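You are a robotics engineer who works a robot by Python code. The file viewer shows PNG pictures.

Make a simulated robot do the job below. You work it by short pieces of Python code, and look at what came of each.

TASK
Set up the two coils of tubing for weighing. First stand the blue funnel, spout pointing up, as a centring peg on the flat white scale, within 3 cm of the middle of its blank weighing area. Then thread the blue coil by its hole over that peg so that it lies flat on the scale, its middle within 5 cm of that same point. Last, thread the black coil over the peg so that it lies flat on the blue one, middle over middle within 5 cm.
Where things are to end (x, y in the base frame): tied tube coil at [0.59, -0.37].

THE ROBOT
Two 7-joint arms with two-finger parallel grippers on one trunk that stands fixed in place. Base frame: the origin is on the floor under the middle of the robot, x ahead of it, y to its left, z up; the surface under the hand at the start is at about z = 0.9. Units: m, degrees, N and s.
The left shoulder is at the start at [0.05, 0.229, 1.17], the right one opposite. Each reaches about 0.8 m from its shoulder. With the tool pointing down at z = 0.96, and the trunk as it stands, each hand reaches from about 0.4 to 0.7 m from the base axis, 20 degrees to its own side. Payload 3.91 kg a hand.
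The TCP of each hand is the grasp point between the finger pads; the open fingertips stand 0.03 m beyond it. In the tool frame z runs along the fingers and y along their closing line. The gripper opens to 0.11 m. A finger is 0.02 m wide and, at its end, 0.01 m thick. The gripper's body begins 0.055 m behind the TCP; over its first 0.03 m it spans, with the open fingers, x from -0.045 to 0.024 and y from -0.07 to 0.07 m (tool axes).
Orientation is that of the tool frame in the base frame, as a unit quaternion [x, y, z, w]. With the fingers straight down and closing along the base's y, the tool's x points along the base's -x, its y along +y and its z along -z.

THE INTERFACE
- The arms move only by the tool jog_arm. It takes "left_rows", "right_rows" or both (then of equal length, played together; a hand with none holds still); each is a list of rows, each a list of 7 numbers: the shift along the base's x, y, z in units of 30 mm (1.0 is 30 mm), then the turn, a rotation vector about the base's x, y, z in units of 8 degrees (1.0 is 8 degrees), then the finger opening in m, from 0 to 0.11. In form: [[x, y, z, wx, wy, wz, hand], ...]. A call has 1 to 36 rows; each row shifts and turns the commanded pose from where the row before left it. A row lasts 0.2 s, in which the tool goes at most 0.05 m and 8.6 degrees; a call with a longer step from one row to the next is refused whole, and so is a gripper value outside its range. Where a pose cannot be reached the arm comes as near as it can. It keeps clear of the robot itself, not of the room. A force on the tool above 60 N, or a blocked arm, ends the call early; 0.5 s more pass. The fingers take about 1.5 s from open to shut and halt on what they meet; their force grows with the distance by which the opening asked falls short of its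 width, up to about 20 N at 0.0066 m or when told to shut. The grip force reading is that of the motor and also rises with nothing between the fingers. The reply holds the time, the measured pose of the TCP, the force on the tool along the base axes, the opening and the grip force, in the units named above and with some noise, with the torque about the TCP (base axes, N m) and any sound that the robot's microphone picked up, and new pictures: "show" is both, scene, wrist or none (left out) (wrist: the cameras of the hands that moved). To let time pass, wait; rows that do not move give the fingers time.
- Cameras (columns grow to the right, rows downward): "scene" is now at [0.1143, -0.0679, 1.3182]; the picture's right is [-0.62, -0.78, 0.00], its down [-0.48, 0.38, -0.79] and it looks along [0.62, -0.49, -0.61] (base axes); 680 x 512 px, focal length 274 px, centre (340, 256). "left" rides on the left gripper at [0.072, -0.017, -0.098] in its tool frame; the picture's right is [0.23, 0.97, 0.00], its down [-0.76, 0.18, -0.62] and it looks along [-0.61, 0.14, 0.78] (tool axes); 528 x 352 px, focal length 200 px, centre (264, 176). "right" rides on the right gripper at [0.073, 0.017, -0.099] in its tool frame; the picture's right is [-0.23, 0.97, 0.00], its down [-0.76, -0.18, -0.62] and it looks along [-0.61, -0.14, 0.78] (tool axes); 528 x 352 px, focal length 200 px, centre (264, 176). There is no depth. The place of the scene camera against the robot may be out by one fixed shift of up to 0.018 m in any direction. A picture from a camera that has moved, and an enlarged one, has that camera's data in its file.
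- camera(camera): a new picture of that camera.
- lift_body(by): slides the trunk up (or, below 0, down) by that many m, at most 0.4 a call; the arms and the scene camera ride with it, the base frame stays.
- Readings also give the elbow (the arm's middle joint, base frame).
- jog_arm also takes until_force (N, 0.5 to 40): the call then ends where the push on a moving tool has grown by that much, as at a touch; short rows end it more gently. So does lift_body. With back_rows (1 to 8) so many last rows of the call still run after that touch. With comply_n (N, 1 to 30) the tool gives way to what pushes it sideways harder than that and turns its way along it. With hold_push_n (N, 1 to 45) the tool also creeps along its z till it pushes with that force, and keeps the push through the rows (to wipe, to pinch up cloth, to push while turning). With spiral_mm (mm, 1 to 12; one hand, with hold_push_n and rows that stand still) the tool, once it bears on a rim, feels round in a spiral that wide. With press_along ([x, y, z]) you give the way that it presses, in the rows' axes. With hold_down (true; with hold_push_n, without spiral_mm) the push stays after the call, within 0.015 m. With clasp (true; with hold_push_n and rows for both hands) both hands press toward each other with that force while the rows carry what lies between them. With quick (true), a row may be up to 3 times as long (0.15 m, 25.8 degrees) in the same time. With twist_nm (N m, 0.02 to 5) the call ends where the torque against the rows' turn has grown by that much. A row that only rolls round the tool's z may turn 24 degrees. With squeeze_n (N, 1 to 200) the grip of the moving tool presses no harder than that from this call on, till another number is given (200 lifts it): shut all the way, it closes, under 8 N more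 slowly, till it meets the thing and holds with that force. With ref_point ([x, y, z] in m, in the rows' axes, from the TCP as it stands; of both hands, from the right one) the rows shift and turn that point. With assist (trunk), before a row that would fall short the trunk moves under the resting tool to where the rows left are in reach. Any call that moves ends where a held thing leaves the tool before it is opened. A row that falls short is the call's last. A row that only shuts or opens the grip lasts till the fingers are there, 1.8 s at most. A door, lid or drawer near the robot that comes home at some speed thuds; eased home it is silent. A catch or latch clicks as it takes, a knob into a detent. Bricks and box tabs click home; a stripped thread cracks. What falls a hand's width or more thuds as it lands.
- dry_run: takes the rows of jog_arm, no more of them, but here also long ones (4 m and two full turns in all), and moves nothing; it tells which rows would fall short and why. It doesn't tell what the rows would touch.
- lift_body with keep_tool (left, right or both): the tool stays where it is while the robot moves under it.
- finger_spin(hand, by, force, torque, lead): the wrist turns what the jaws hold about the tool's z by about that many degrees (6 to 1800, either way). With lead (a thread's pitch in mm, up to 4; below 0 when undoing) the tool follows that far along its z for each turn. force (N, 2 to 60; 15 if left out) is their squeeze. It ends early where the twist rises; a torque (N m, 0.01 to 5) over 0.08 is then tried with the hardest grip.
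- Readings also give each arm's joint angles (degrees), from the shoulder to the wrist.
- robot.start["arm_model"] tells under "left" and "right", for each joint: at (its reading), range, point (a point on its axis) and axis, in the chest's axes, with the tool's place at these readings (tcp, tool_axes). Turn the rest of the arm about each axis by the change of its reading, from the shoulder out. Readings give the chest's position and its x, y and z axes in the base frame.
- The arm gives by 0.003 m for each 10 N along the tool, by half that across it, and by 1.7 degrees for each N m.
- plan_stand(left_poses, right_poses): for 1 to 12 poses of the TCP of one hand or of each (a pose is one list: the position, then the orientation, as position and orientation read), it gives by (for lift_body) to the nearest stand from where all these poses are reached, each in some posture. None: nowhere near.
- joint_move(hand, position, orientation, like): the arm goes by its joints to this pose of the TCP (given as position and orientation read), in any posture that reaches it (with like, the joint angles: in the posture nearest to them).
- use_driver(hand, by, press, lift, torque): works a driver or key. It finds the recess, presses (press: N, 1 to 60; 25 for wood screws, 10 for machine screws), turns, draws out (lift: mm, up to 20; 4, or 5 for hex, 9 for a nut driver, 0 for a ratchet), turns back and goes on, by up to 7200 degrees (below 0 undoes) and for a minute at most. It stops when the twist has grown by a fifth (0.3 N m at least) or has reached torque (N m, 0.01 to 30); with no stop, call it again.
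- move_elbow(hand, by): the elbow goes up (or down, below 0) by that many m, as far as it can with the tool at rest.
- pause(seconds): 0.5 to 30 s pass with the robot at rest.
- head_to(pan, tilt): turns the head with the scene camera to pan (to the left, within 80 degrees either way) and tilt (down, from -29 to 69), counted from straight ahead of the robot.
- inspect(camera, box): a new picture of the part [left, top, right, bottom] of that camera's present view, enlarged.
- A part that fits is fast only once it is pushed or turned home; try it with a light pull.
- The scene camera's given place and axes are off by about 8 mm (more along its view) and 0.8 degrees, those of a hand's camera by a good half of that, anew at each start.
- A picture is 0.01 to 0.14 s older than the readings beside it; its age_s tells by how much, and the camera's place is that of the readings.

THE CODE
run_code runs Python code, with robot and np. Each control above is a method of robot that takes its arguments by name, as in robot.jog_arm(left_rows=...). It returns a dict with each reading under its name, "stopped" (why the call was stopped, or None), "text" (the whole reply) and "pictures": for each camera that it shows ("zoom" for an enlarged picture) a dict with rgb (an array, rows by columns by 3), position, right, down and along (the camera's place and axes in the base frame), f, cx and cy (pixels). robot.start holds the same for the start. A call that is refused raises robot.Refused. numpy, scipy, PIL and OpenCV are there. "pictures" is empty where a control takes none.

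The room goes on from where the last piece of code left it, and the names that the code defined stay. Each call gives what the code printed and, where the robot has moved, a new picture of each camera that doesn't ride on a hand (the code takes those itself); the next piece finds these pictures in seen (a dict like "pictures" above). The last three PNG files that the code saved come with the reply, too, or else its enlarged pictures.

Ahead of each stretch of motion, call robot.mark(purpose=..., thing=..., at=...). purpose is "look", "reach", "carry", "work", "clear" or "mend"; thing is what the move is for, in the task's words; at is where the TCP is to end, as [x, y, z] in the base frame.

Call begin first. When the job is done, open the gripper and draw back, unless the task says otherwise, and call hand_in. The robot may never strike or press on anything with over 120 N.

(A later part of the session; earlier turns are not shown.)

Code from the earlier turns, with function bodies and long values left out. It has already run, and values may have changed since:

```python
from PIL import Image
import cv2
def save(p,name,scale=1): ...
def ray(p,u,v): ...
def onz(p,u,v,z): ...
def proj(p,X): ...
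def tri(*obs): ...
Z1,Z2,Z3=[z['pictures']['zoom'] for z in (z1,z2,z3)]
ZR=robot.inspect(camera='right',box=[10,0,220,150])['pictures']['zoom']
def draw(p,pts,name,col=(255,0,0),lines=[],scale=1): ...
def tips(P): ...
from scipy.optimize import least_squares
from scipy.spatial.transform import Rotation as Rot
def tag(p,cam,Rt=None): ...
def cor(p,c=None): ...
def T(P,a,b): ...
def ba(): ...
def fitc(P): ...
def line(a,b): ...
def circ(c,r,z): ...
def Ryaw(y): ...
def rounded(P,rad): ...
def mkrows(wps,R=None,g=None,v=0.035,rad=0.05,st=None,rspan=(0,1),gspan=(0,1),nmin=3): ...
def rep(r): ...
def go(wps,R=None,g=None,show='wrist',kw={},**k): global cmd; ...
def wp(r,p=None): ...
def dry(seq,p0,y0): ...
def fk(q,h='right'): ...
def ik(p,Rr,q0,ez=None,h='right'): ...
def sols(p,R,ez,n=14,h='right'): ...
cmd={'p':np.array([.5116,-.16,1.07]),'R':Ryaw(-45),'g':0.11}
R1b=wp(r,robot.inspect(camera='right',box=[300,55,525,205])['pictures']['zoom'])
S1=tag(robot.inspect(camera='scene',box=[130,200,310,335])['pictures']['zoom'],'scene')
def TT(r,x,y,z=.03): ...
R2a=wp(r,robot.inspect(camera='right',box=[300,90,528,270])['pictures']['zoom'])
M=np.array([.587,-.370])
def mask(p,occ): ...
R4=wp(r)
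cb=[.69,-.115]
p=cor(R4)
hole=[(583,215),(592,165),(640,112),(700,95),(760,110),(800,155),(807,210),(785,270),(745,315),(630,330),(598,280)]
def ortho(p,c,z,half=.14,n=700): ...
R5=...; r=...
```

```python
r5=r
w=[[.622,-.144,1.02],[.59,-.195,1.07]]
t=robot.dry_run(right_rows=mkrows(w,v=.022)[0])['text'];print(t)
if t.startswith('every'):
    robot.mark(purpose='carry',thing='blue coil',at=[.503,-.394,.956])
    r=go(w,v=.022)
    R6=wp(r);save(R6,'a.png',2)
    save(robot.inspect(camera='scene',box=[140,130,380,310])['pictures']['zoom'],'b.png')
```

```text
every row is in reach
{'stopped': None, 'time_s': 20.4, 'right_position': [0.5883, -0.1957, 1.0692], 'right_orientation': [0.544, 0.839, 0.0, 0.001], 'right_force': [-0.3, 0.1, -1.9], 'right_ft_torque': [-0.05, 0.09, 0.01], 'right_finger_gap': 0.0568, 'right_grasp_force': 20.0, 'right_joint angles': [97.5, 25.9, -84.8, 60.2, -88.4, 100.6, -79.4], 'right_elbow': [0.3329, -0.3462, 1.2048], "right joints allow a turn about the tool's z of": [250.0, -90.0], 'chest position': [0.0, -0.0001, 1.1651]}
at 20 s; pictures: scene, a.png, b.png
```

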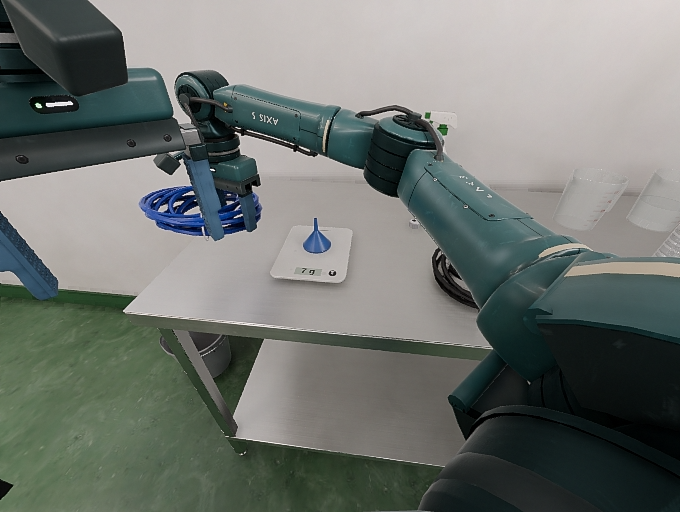

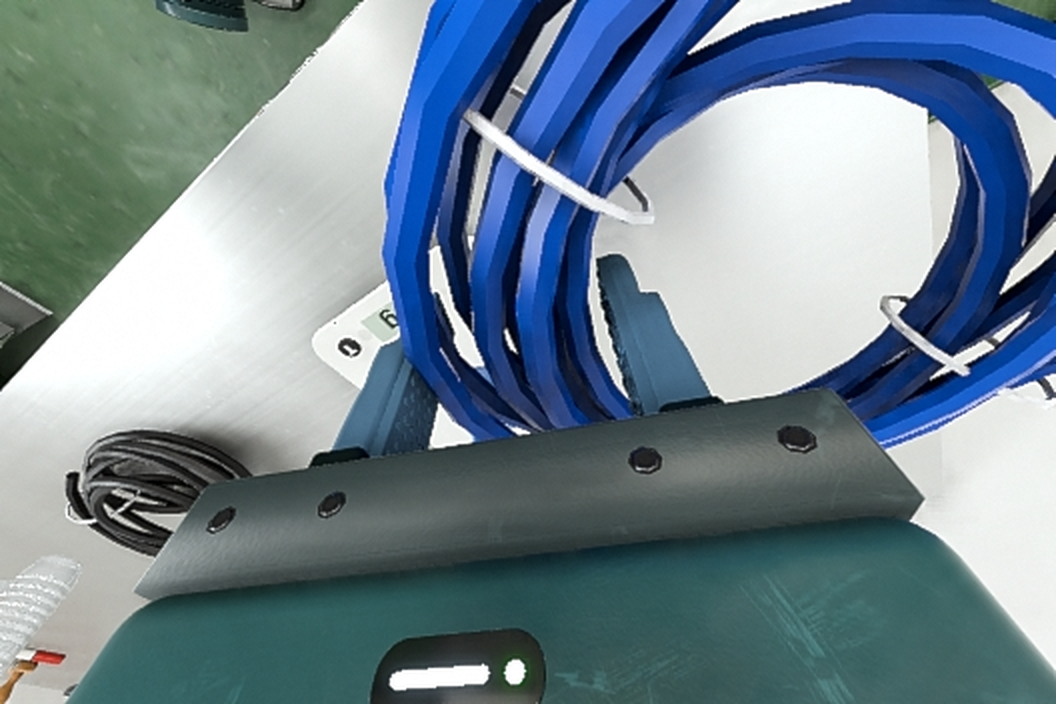

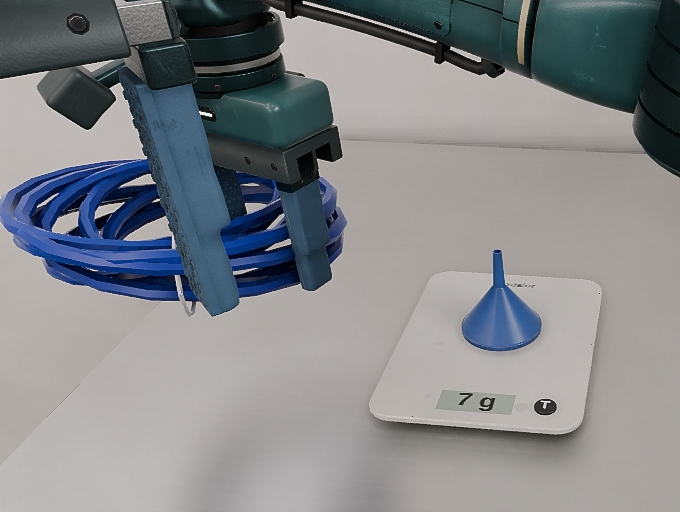

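```python
r6=r
S6=tag(robot.inspect(camera='scene',box=[125,155,275,268])['pictures']['zoom'],'scene')
A=tri((cor(S1),407/2,596/2),(cor(R4),548/2,48/2),(cor(R5),519/2,90/2));B=tri((cor(S1),465/2,513/2),(cor(R4),631/2,145/2),(cor(R5),667/2,230/2))
Cc=tri((cor(Z1),273,74),(cor(R4),857/2,329/2),(cor(R5),1003/2,457/2));D=tri((cor(Z1),293,157),(cor(R4),769/2,265/2),(cor(R5),860/2,350/2))
Ee=tri((cor(R4),806/2,297/2),(cor(R5),932/2,418/2),(cor(Z1),274,107),(cor(R2a),812/2,598/2))
print(A,B,Cc,D,Ee,sep='\n')
mp=np.array([A[0],B[0],Cc[0],D[0],Ee[0]]);c0=np.array([.706,-.12,.932])
def pose(obs,c0,t0):
    def res(x): return np.concatenate([(proj(cor(p),Rot.from_rotvec(x[3:]).apply(X-c0)+x[:3])-[u,v])*w for p,X,u,v,w in obs])
    s=least_squares(res,np.r_[t0,0,0,0]);print('res',s.fun.round(1));return s.x[:3],Rot.from_rotvec(s.x[3:])
obs=[(R6,X,u/2,v/2,1) for X,(u,v) in zip(mp,[(468,114),(652,218),(1056,402),(885,301),(966,372)])]
t,Rc=pose(obs,c0,[.67,-.17,1.06]);print(t,np.degrees(Rc.as_rotvec()),'tool',Ryaw(-66).inv().apply(np.degrees(Rc.as_rotvec())),Ryaw(-66).inv().apply(t-r['right_position']))
ring=Rc.apply(circ([0,0],.09,-.031))+t;print('lowest',ring[ring[:,2].argmin()])
draw(cor(S6),[Rc.apply(np.array([.6132,-.0663,.9147])-c0)+t],'b.png',lines=[ring,Rc.apply(circ([0,0.008],.11,.008))+t],scale=2)
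```

```text
(array([ 0.613 , -0.074 ,  0.9554]), [0.0008, 0.0043, 0.0044])
(array([ 0.6534, -0.0964,  0.9448]), [0.0009, 0.0044, 0.0049])
(array([ 0.81  , -0.1549,  0.9455]), [0.002, 0.0009, 0.0028])
(array([ 0.7694, -0.1436,  0.9067]), [0.0021, 0.0016, 0.0036])
(array([ 0.7711, -0.1436,  0.9439]), [0.0013, 0.0037, 0.0023, 0.0005])
res [ 0.2 -0.4 -0.9  0.6 -1.3 -0.7  1.5  1.3  0.9 -0.5]
[ 0.6645 -0.1611  1.0598] [4.7362 0.5058 8.7059] tool [-1.4643  4.5325 -8.7059] [0.0006 0.0836 0.0094]
lowest [ 0.6846 -0.2459  1.0214]
at 20 s; pictures: b.png
```

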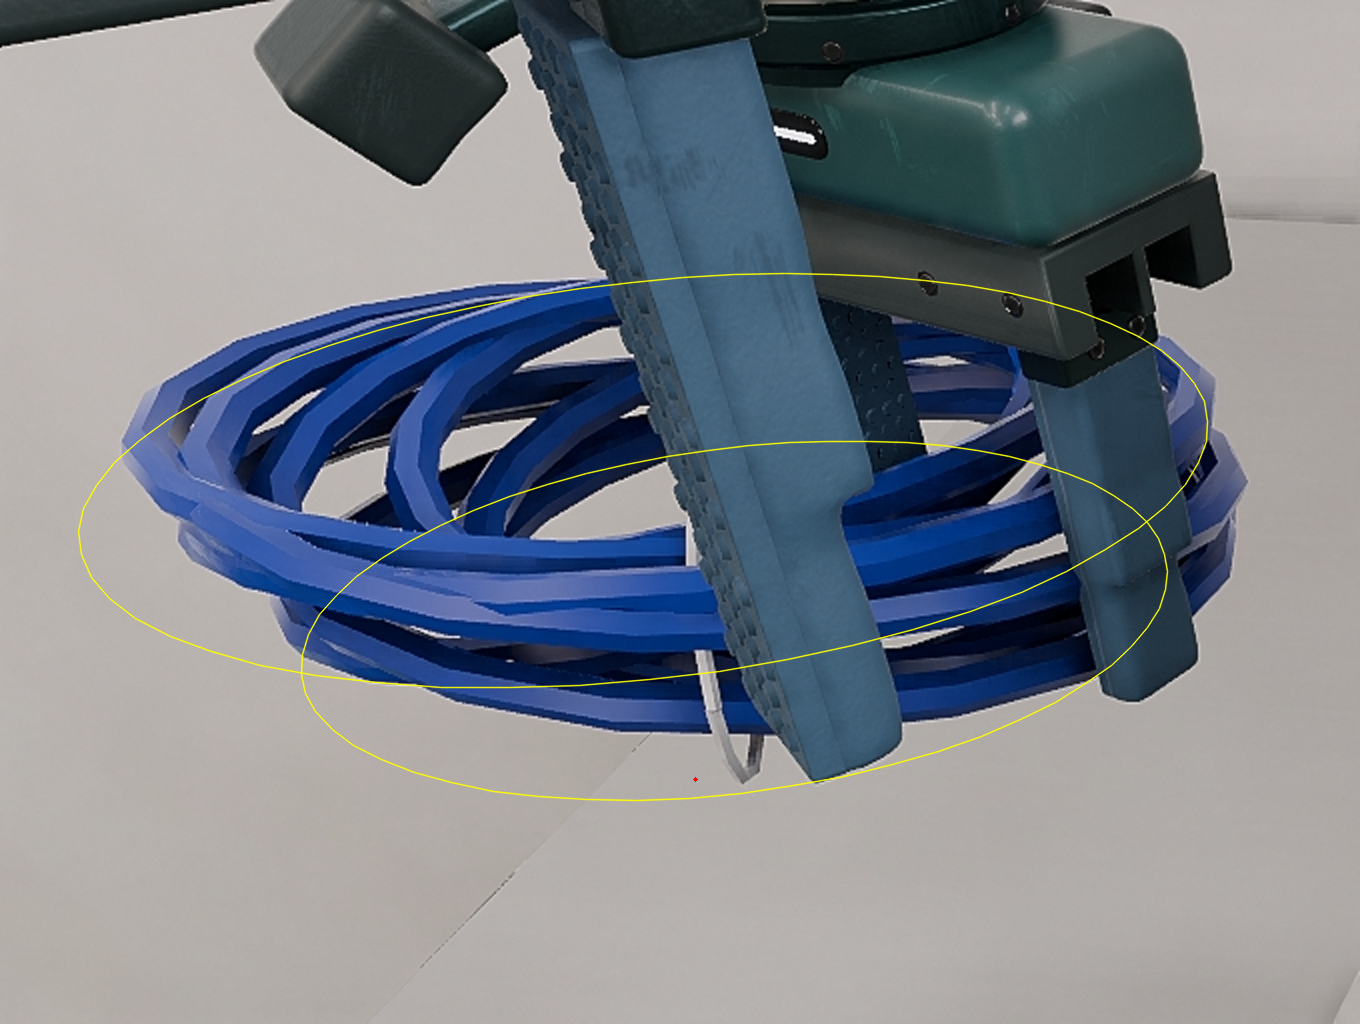

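```python
V1=tri((cor(S1),93/2,447/2),(cor(R1b),979/2,265/2));print(V1, proj(cor(R4),V1[0])*2)
TB=tri((cor(S1),442/2,721/2),(cor(R1b),360/2,92/2),(cor(R2a),677/2,52/2));print(TB)
TB2=tri((cor(S1),414/2,688/2),(cor(R1b),384/2,88/2),(cor(R2a),718/2,55/2));print(TB2)
mp0=np.array([[.6172,-.0729,.9519],[.6586,-.096,.9418],[.808,-.1535,.9484],[.7697,-.1433,.909],tri((cor(R4),806/2,297/2),(cor(Z1),274,107),(cor(R2a),812/2,598/2))[0]])
obs=[(R6,X,u/2,v/2,1) for X,(u,v) in zip(mp0,[(468,114),(652,218),(1056,402),(885,301),(966,372)])]+[(S6,TB[0],745/2,780/2,.4),(S6,TB2[0],716/2,735/2,.3)]
for extra in([],[(S6,V1[0],122/2,442/2,.3)]):
    t,Rc=pose(obs+extra,c0,[.67,-.17,1.06]);print(t,np.degrees(Rc.as_rotvec()),'tool',Ryaw(-66).inv().apply(np.degrees(Rc.as_rotvec())),Ryaw(-66).inv().apply(t-r['right_position']))
    ring=Rc.apply(circ([0,0],.09,-.031))+t;print('lowest',ring[ring[:,2].argmin()])
```

```text
(array([ 0.7427, -0.0195,  0.9509]), [0.0002, 0.0002]) [990.7209 -55.3234]
(array([ 0.6082, -0.0689,  0.9155]), [0.0005, 0.0004, 0.0003])
(array([ 0.6027, -0.067 ,  0.9322]), [0.0019, 0.0006, 0.0019])
res [ 0.1 -0.  -0.5 -0.4 -0.5 -0.1  0.9  1.7  0.2 -1.1 -1.   1.   1.5 -2. ]
[ 0.6607 -0.162   1.06  ] [5.112  0.3884 9.6779] tool [-1.7244  4.828  -9.6779] [0.0013 0.0799 0.0092]
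lowest [ 0.673 -0.248  1.021]
res [-0.2  0.3 -0.4 -0.5 -0.7  0.3  1.7  1.1  0.1 -0.9 -1.8  1.   1.2 -2.
  1.   1.2]
[ 0.6607 -0.1618  1.06  ] [6.2443 0.0327 9.5949] tool [-2.51    5.7178 -9.5949] [0.0015 0.08   0.0092]
lowest [ 0.673  -0.247   1.0194]
at 20 s; pictures: none, as the robot has not moved
```

```python
Rb=Rot.from_euler('x',-5,degrees=True)*Ryaw(-66)
w=[[.509,-.399,1.075],[.509,-.399,1.04]]
t=robot.dry_run(right_rows=mkrows(w,R=Rb,v=.025,rad=.015)[0])['text'];print(t)
if t.startswith('every'):
    robot.mark(purpose='carry',thing='blue coil',at=[.509,-.399,.96])
    r=go(w,R=Rb,v=.025,rad=.015,rspan=(0,.4))
    R7=wp(r);draw(cor(R7),[],'a.png',scale=2,lines=[circ(M,.036,1.0),circ(M,.055,1.035)])
    save(robot.inspect(camera='scene',box=[230,150,410,285])['pictures']['zoom'],'b.png')
```

```text
every row is in reach
{'stopped': None, 'time_s': 23.3, 'right_position': [0.5074, -0.3982, 1.0399], 'right_orientation': [0.544, 0.838, -0.037, 0.023], 'right_force': [0.1, 0.5, -2.2], 'right_ft_torque': [-0.06, 0.17, -0.01], 'right_finger_gap': 0.0568, 'right_grasp_force': 19.7, 'right_joint angles': [96.9, 58.4, -88.4, 81.7, -92.0, 100.0, -91.0], 'right_elbow': [0.2282, -0.4856, 1.1862], "right joints allow a turn about the tool's z of": [260.0, -80.0], 'chest position': [-0.0001, -0.0003, 1.1652]}
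at 23 s; pictures: scene, a.png, b.png
```

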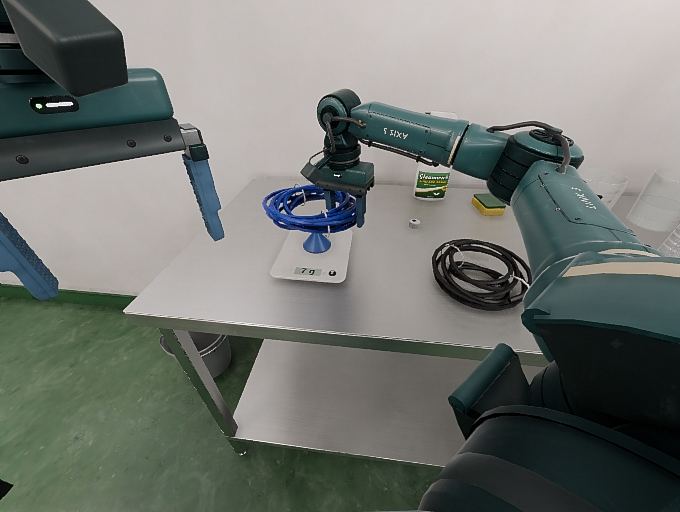

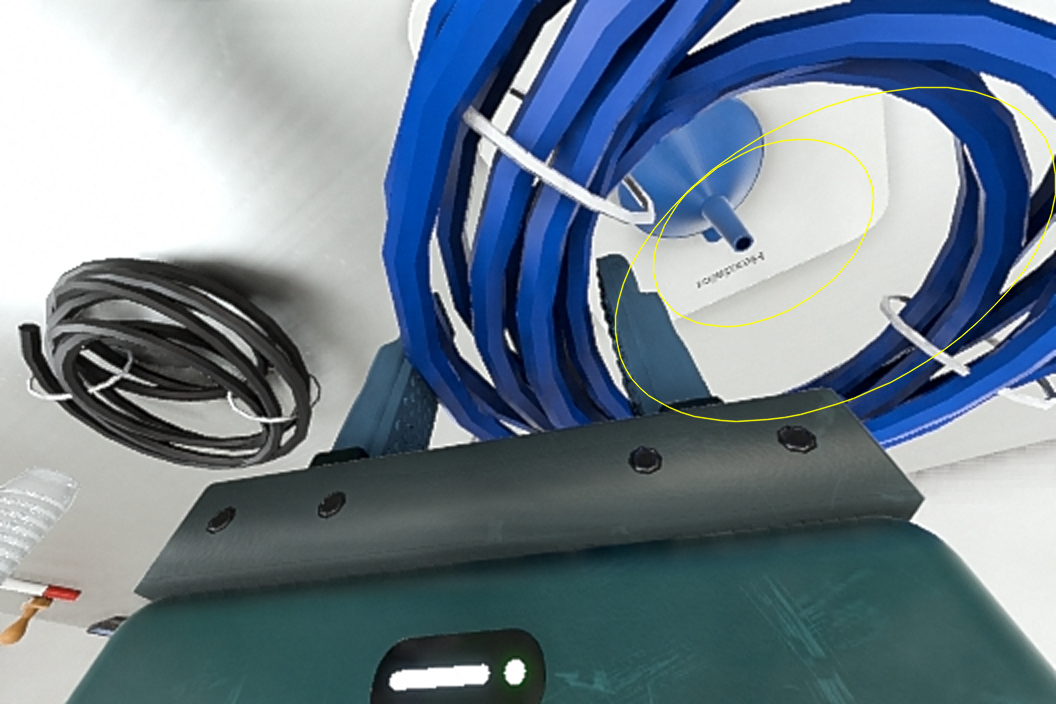

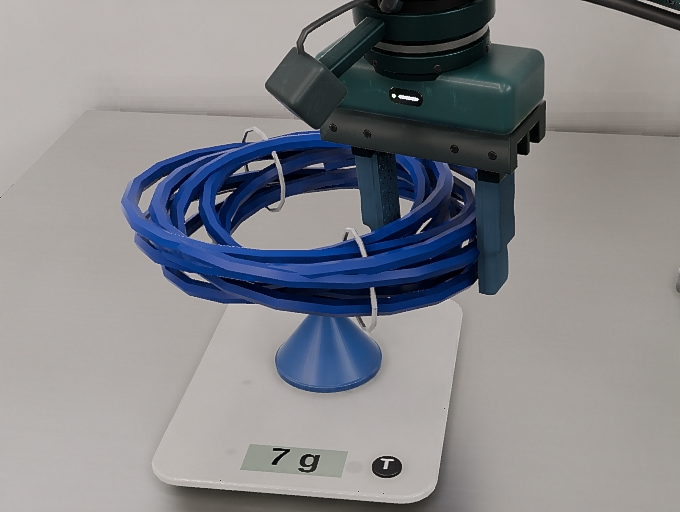

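```python
r7=r
R7a=wp(r,robot.inspect(camera='right',box=[0,120,180,240])['pictures']['zoom'])
S7=tag(robot.inspect(camera='scene',box=[420,225,550,323])['pictures']['zoom'],'scene')
robot.mark(purpose='carry',thing='blue coil',at=[.509,-.399,.96])
r=go([[.509,-.399,.976]],v=.016,show='none')
print(r['right_force'])
if not r['stopped'] and r['right_force'][2]<0:
    r=robot.jog_arm(right_rows=[[0,0,-d/30,0,0,0,0.0] for d in (3,3,3,2,2,2,2,2,1.5,1.5)],until_force=2.5,show='wrist');rep(r)
    R8=wp(r);save(R8,'a.png',2)
save(robot.inspect(camera='scene',box=[240,175,400,295])['pictures']['zoom'],'b.png')
```

```text
{'stopped': None, 'time_s': 24.8, 'right_position': [0.5077, -0.3995, 0.9752], 'right_orientation': [0.545, 0.837, -0.035, 0.023], 'right_force': [-0.4, -0.5, -1.3], 'right_ft_torque': [-0.07, 0.14, 0.0], 'right_finger_gap': 0.0568, 'right_grasp_force': 19.7, 'right_joint angles': [90.0, 59.2, -90.0, 82.8, -94.5, 92.0, -90.4], 'right_elbow': [0.2315, -0.4863, 1.1671], "right joints allow a turn about the tool's z of": [260.0, -80.0], 'chest position': [0.0, -0.0002, 1.1652]}
[-0.4, -0.5, -1.3]
{'stopped': "stopped in row 9 (right hand): the force on the tool changed by as much as was asked; the commanded pose now lies on the row's line, as far along as the tool got", 'time_s': 27.0, 'right_position': [0.5091, -0.4, 0.9606], 'right_orientation': [0.547, 0.836, -0.032, 0.028], 'right_force': [-0.3, 0.5, -1.3], 'right_ft_torque': [-0.05, 0.0, -0.01], 'right_finger_gap': 0.0567, 'right_grasp_force': 19.5, 'right_joint angles': [88.2, 59.6, -90.2, 83.4, -95.3, 89.6, -89.9], 'right_elbow': [0.2242, -0.4865, 1.1582], "right joints allow a turn about the tool's z of": [260.0, -80.0], 'chest position': [-0.0001, -0.0002, 1.1651]}
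at 27 s; pictures: scene, a.png, b.png
```

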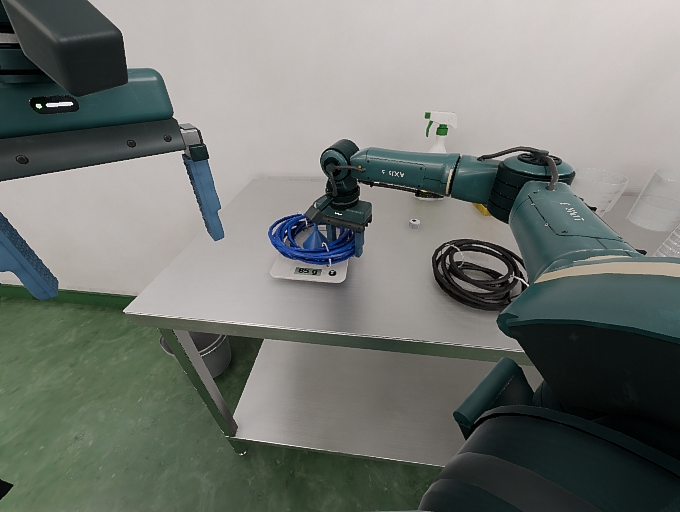

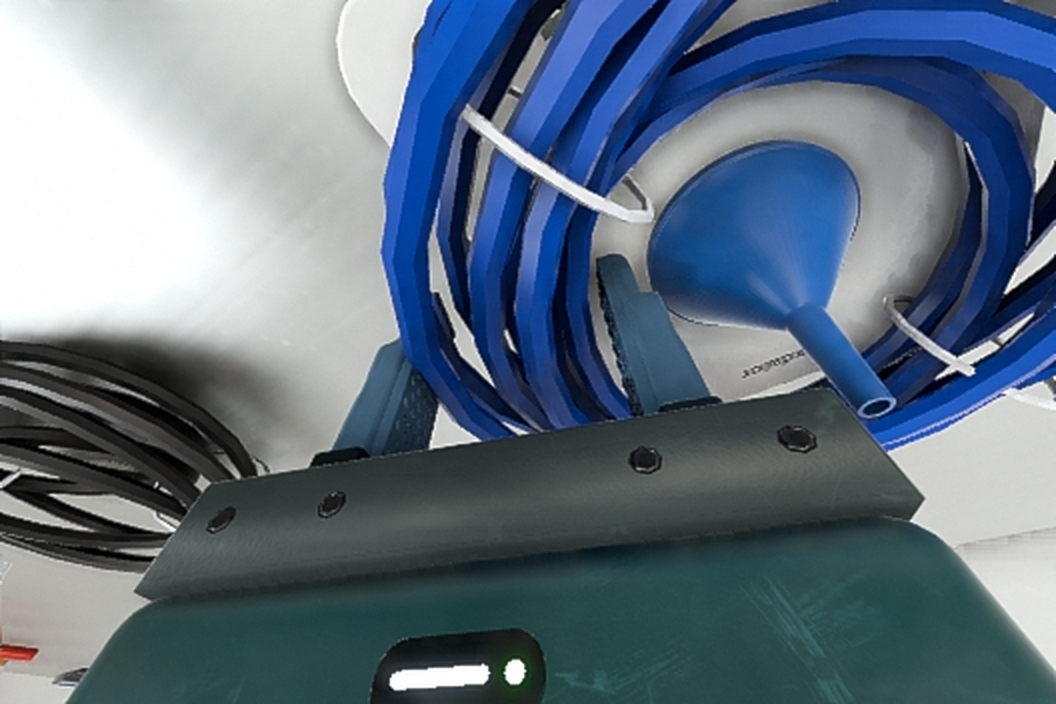

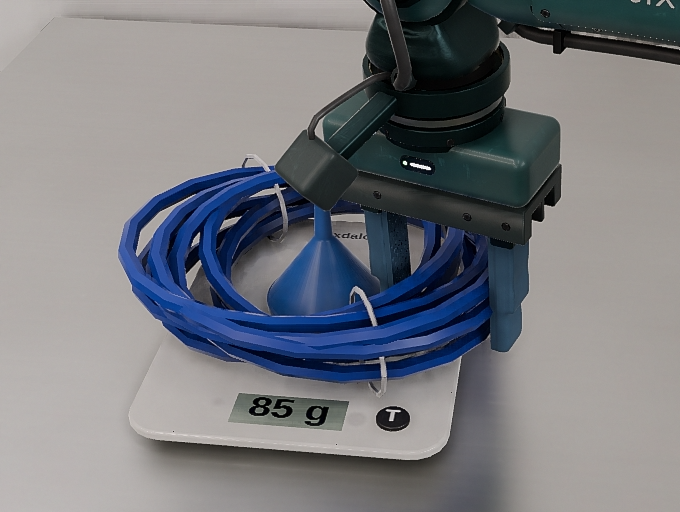

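```python
cmd['p']=np.array([.509,-.399,.9606])
save(R7a,'a.png',2);save(S7,'b.png',2)
ck=[.28,-.58]
Image.fromarray(np.hstack([ortho(ZR,ck,.945,n=560),ortho(S7,ck,.945,n=560),ortho(R7a,ck,.945,n=560)])).save('c.png')
```

```text
at 27 s; pictures: a.png, b.png, c.png
```

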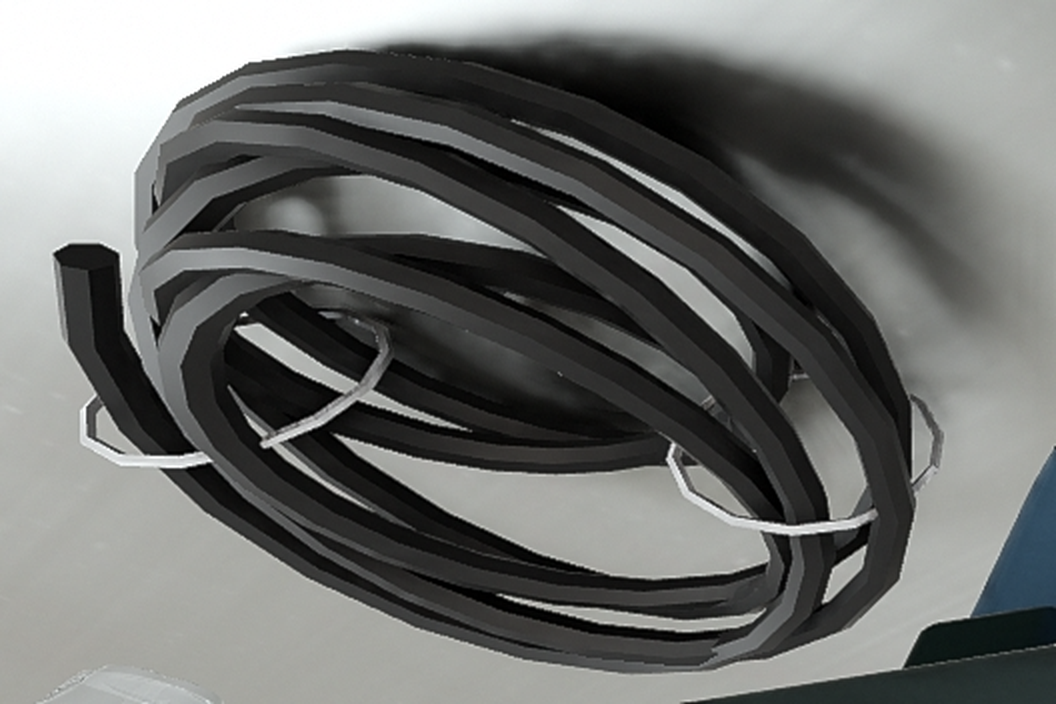

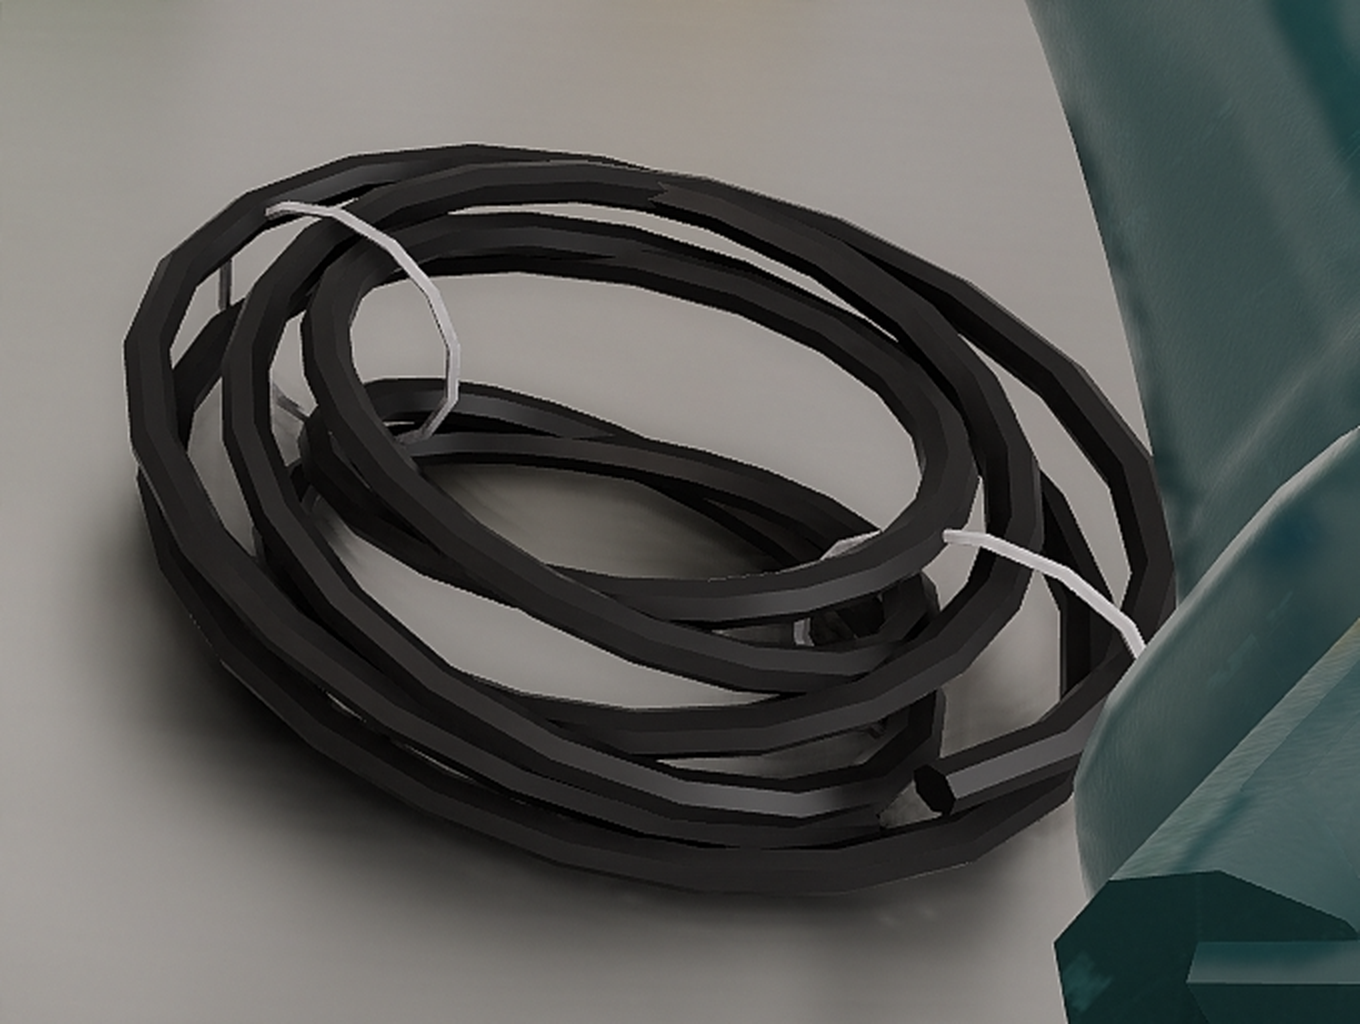

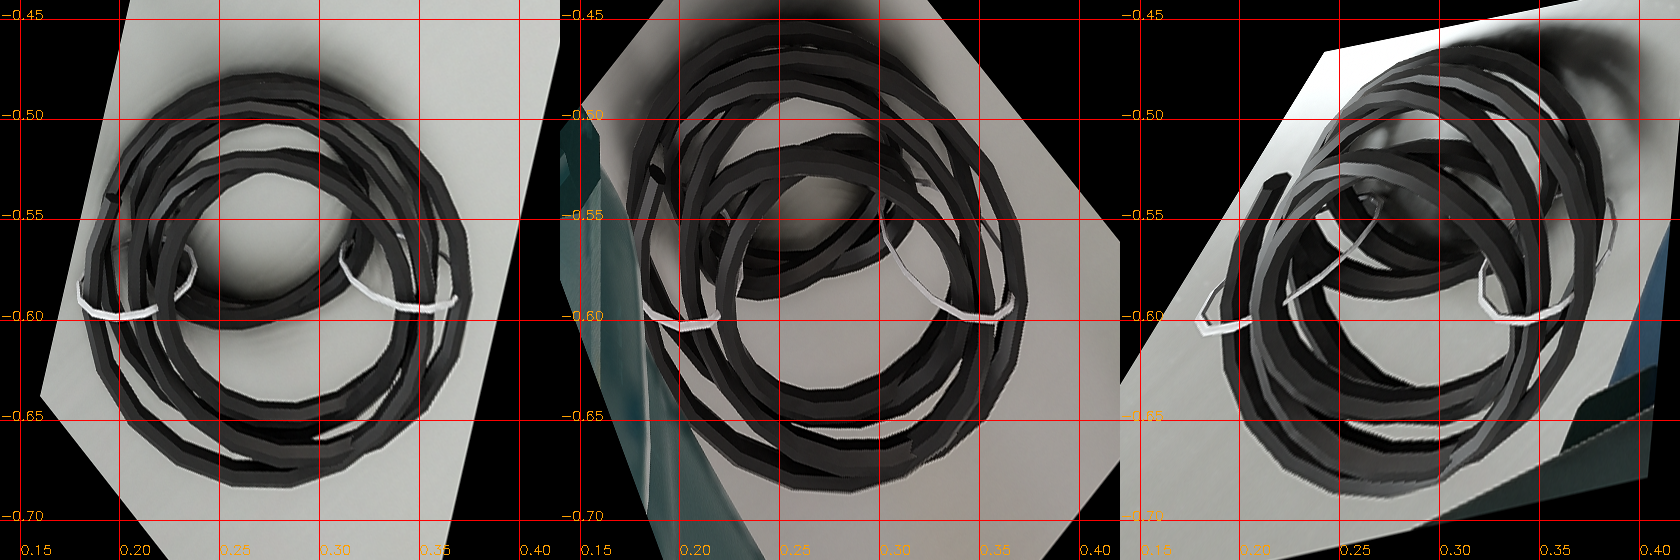

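```python
st=dict(cmd);rows=[]
for q,R in [([.509,-.399,1.04],Rb),([.319,-.527,1.025],Ryaw(-35)),([.319,-.527,.94],Ryaw(-35)),([.319,-.527,1.0],Ryaw(-35)),([.40,-.45,1.075],Ryaw(-35)),([.606,-.298,1.075],Ryaw(-15)),([.606,-.298,1.0],Ryaw(-15))]:
    rows.append([*map(float,(np.array(q)-st['p'])/.03),*map(float,np.degrees((R*st['R'].inv()).as_rotvec())/8),.07]);st={'p':np.array(q),'R':R}
print(robot.dry_run(right_rows=rows)['text'])
robot.mark(purpose='clear',thing='blue coil',at=[.509,-.399,1.04])
r=robot.jog_arm(right_rows=[[0,0,-.1,0,0,0,0.056],[0,0,0,0,0,0,0.071]],show='wrist');rep(r)
cmd['p']=cmd['p']+[0,0,-.003];cmd['g']=.071
R9=wp(r);save(R9,'a.png',2)
save(robot.inspect(camera='scene',box=[240,175,400,295])['pictures']['zoom'],'b.png')
```

```text
every row is in reach
{'stopped': None, 'time_s': 27.7, 'right_position': [0.5091, -0.3985, 0.9572], 'right_orientation': [0.546, 0.837, -0.038, 0.023], 'right_force': [0.5, 1.5, 0.4], 'right_ft_torque': [0.0, 0.01, 0.01], 'right_finger_gap': 0.0709, 'right_grasp_force': 0.0, 'right_joint angles': [88.0, 58.9, -90.4, 82.6, -95.4, 89.9, -90.0], 'right_elbow': [0.2262, -0.485, 1.1562], "right joints allow a turn about the tool's z of": [260.0, -80.0], 'chest position': [-0.0003, -0.0001, 1.1652]}
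at 28 s; pictures: scene, a.png, b.png
```

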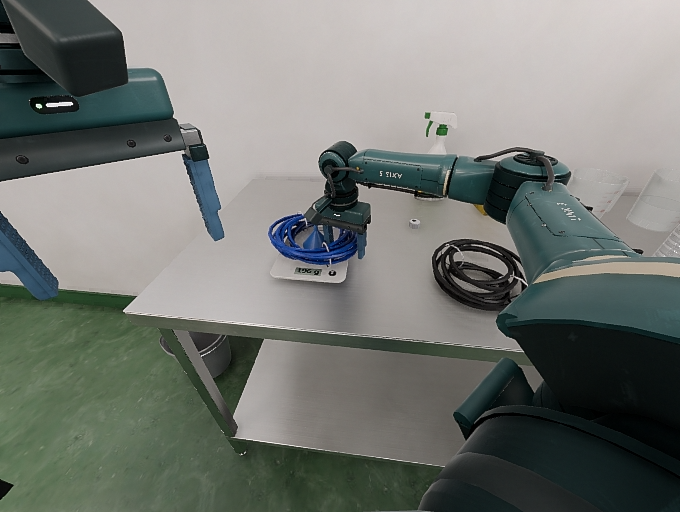

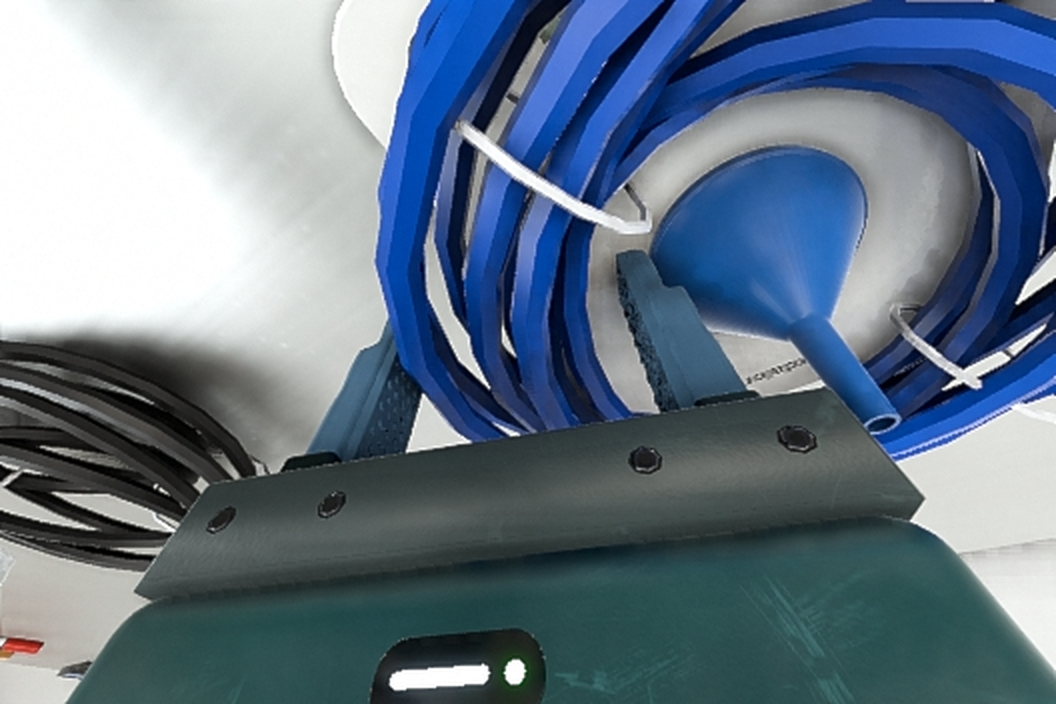

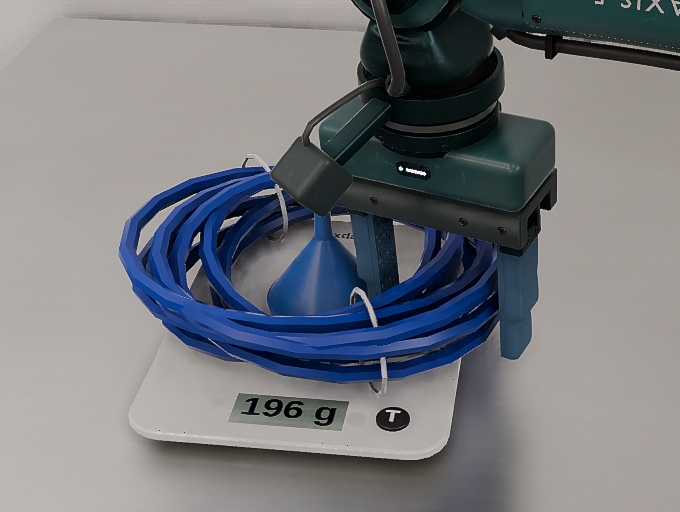

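```python
robot.mark(purpose='reach',thing='black coil',at=[.319,-.527,.942])
r=go([[.509,-.393,1.06],[.319,-.527,1.025]],R=Ryaw(-35),g=.08,rad=.04,v=.03,rspan=(.25,1),gspan=(.3,1))
r10=r;R10=wp(r);ck=[.277,-.588]
draw(cor(R10),[],'a.png',scale=2,lines=[[TT(r,0,-.04,.09),TT(r,0,.04,.09)]])
S10=tag(robot.inspect(camera='scene',box=[255,195,385,293])['pictures']['zoom'],'scene');save(S10,'b.png')
Image.fromarray(ortho(R10,ck,.935)).save('c.png')
```

```text
{'stopped': None, 'time_s': 30.9, 'right_position': [0.3195, -0.5268, 1.0247], 'right_orientation': [0.299, 0.954, 0.003, -0.001], 'right_force': [0.2, -0.6, -1.0], 'right_ft_torque': [0.04, -0.01, 0.03], 'right_finger_gap': 0.0801, 'right_grasp_force': 0.0, 'right_joint angles': [92.2, 98.7, -82.9, 104.5, -87.7, 99.0, -139.2], 'right_elbow': [0.0218, -0.5368, 1.1673], "right joints allow a turn about the tool's z of": [310.0, -30.0], 'chest position': [-0.0002, -0.0001, 1.1652]}
at 31 s; pictures: scene, a.png, b.png, c.png
```

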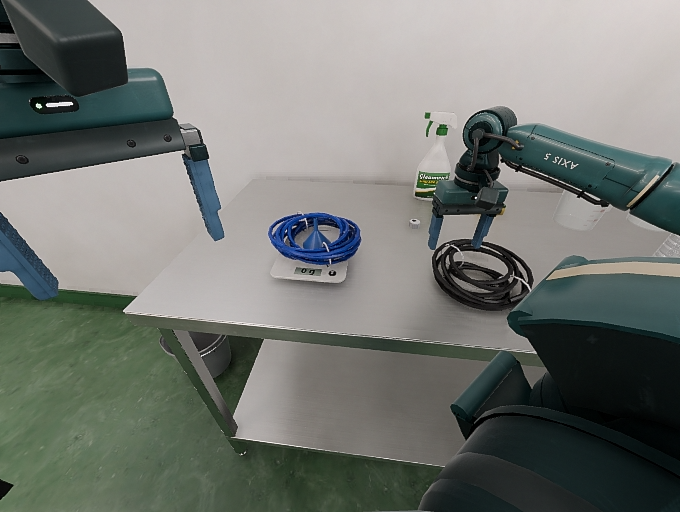

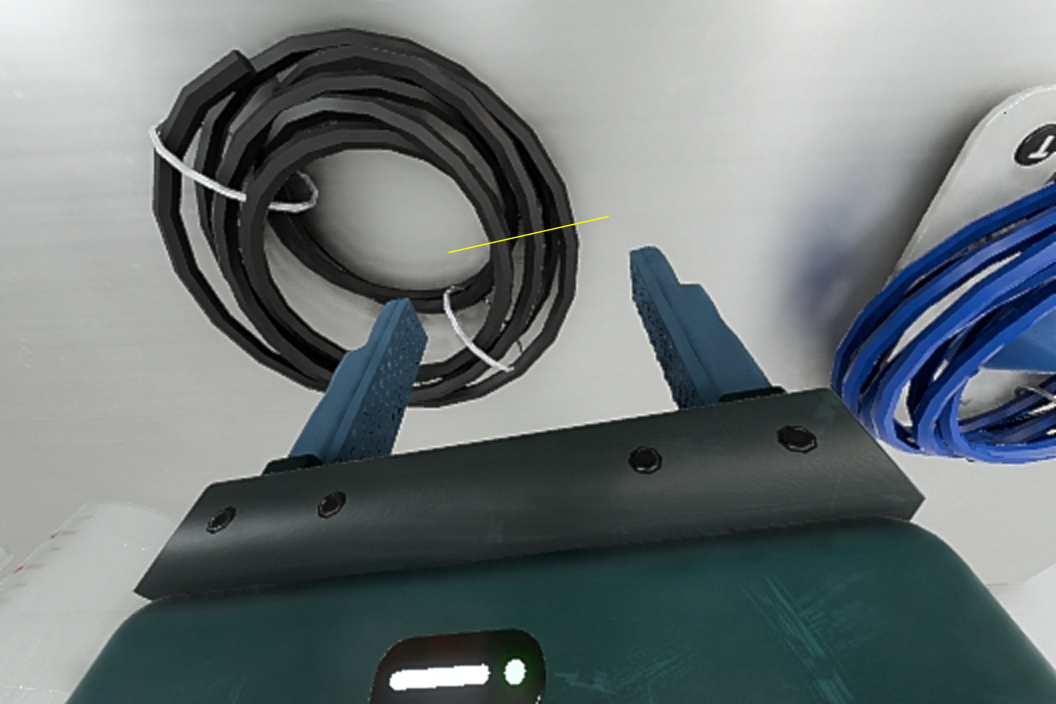

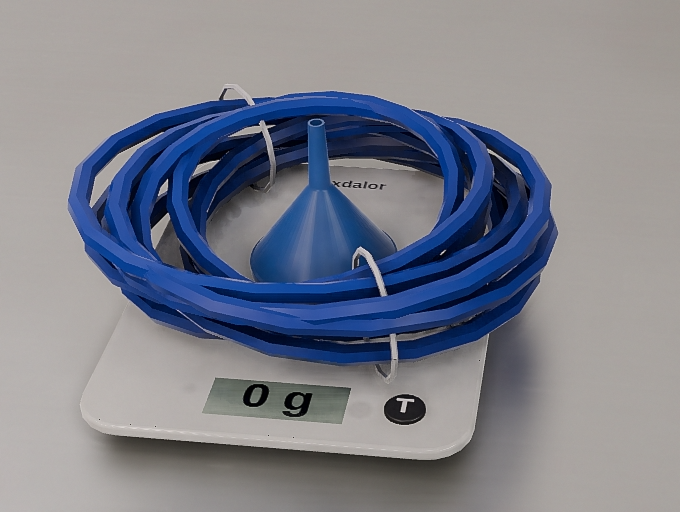

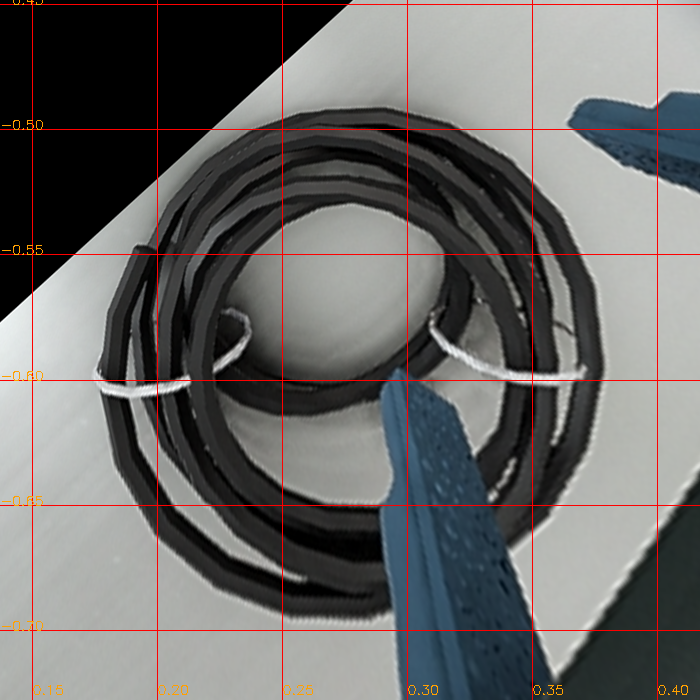

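```python
print(r['text'])
a=robot.inspect(camera='scene',box=[285,240,365,300]);print(a['text']);save(a['pictures']['zoom'],'a.png')
S10b=tag(a['pictures']['zoom'],'scene')
R10b=wp(r,robot.inspect(camera='right',box=[420,35,528,125])['pictures']['zoom']);save(R10b,'b.png',2)
L10=robot.inspect(camera='left',box=[50,80,170,160])['pictures']['zoom'];tag(L10,'left');save(L10,'c.png',2)
```

```text
time_s: 30.9
left_position: [0.349, -0.047, 1.2035]
left_orientation: [0.0, 1.0, 0.001, 0.0]
left_force: [0.1, 0.1, -0.3]
left_ft_torque: [-0.03, -0.03, 0.01]
left_finger_gap: 0.11
left_grasp_force: 0.0
left_joint angles: [112.9, 4.7, -72.9, 87.9, -66.6, 108.4, -89.4]
left_elbow: [0.3357, 0.2341, 1.291]
right_position: [0.3195, -0.5268, 1.0247]
right_orientation: [0.299, 0.954, 0.003, -0.001]
right_force: [0.2, -0.6, -1.0]
right_ft_torque: [0.04, -0.01, 0.03]
right_finger_gap: 0.0801
right_grasp_force: 0.0
right_joint angles: [92.2, 98.7, -82.9, 104.5, -87.7, 99.0, -139.2]
right_elbow: [0.0218, -0.5368, 1.1673]
right joints allow a turn about the tool's z of: [310.0, -30.0]
trunk travel left (down, up): [-0.385, 0.118]
chest position: [-0.0002, -0.0001, 1.1652]
chest axes: [[1.0, -0.0001, 0.0], [0.0001, 1.0, 0.0], [0.0, 0.0, 1.0]]
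head pan, tilt: [-38.6, 37.9]
8.50 times; it has an f, cx and cy of its own
at 31 s; pictures: a.png, b.png, c.png
```

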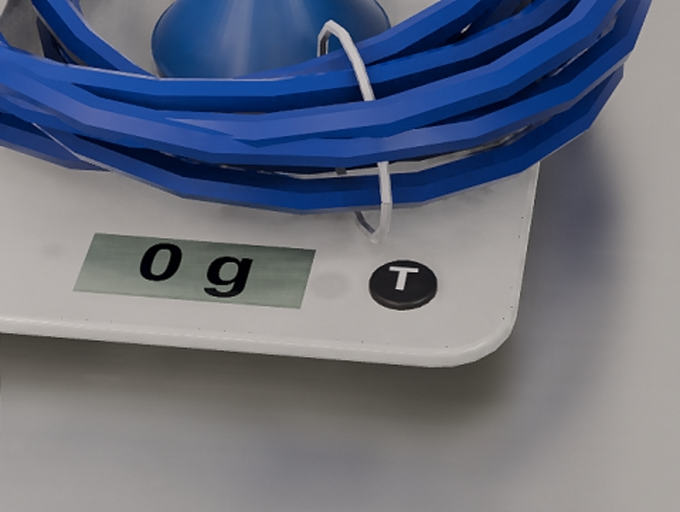

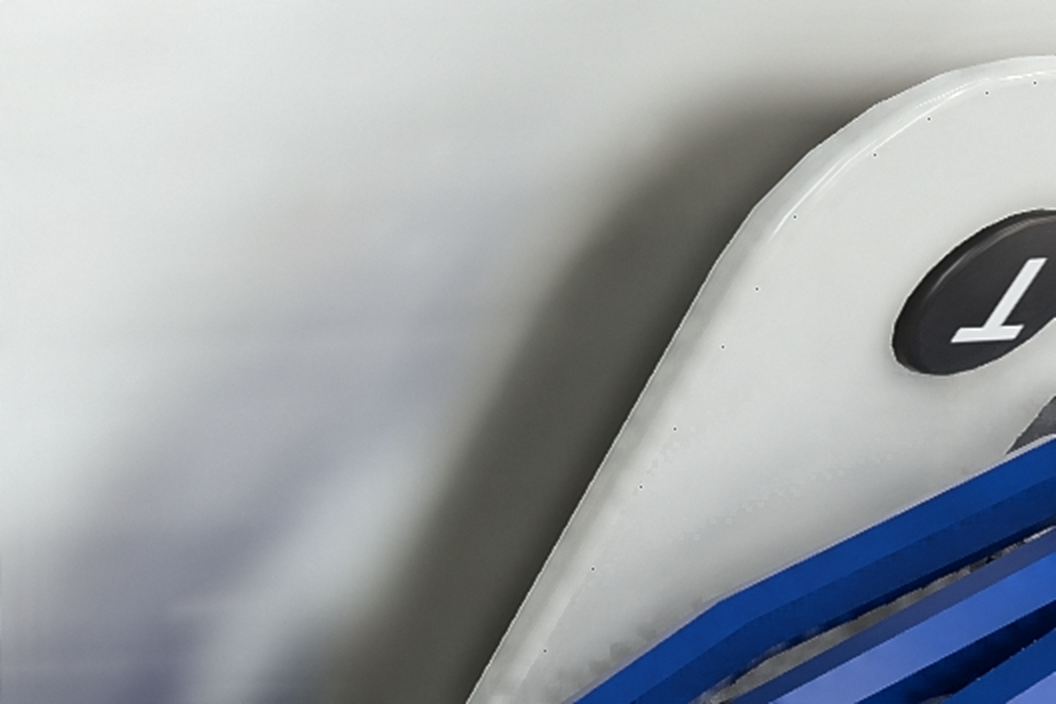

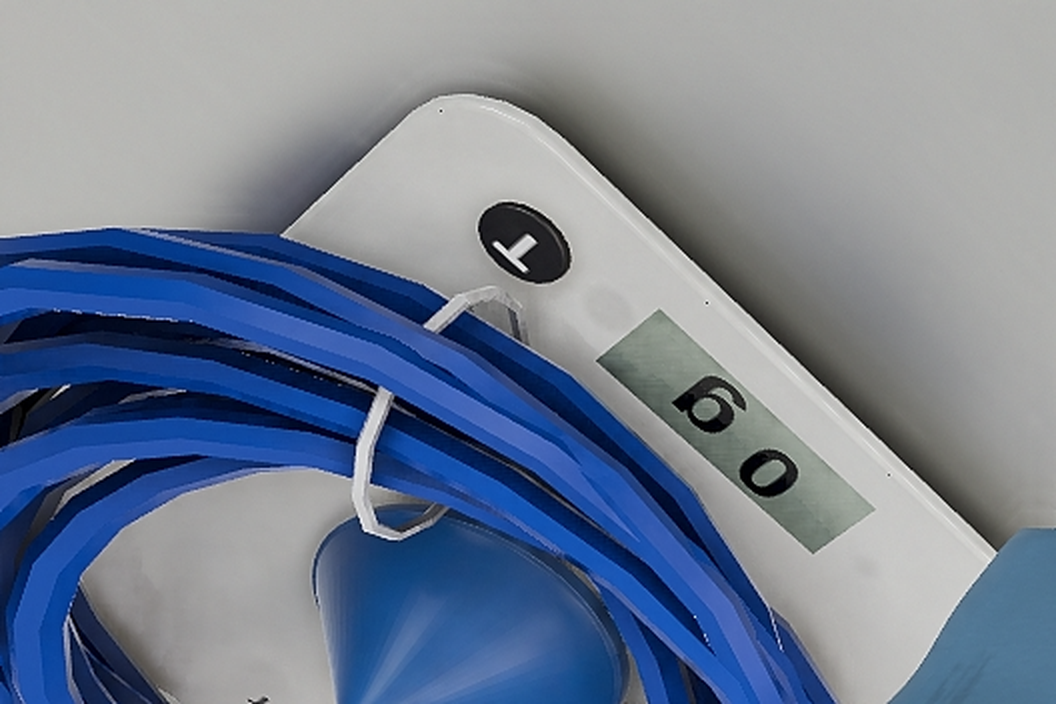

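```python
print('tie low',tri((cor(S10b),376,243),(cor(L10),521/2,306/2)),tri((cor(S10b),385,233),(cor(L10),495/2,288/2)))
print('T',tri((cor(S10b),403,282),(cor(L10),525/2,243/2)))
print('spout',onz(cor(S10),316,123,.9965))
Image.fromarray(ortho(S10,M,.96,n=560)).save('b.png')
p=cor(R10)
for z in(.92,.935): o,i=onz(p,577/2,224/2,z),onz(p,488/2,244/2,z);print(z,o,i,(o+i)/2,np.linalg.norm(o-i))
R10a=wp(r,robot.inspect(camera='right',box=[180,50,340,200])['pictures']['zoom'])
q=dict(cor(R10a));q['rgb']=(255*(q['rgb']/255.)**.6);draw(q,[],'a.png',scale=2,lines=[[TT(r,0,-.04,.09),TT(r,0,.04,.09)]])
```

```text
tie low (array([ 0.489 , -0.337 ,  0.9231]), [0.0003, 0.0003]) (array([ 0.479 , -0.3329,  0.9352]), [0.0001, 0.0001])
T (array([ 0.4751, -0.3351,  0.9198]), [0.0005, 0.0005])
spout [ 0.5841 -0.3695  0.9965]
0.92 [ 0.3392 -0.5088  0.92  ] [ 0.3119 -0.5481  0.92  ] [ 0.3255 -0.5284  0.92  ] 0.047858784163997435
0.935 [ 0.3339 -0.506   0.935 ] [ 0.3087 -0.5424  0.935 ] [ 0.3213 -0.5242  0.935 ] 0.04432130851211261
at 31 s; pictures: b.png, a.png
```

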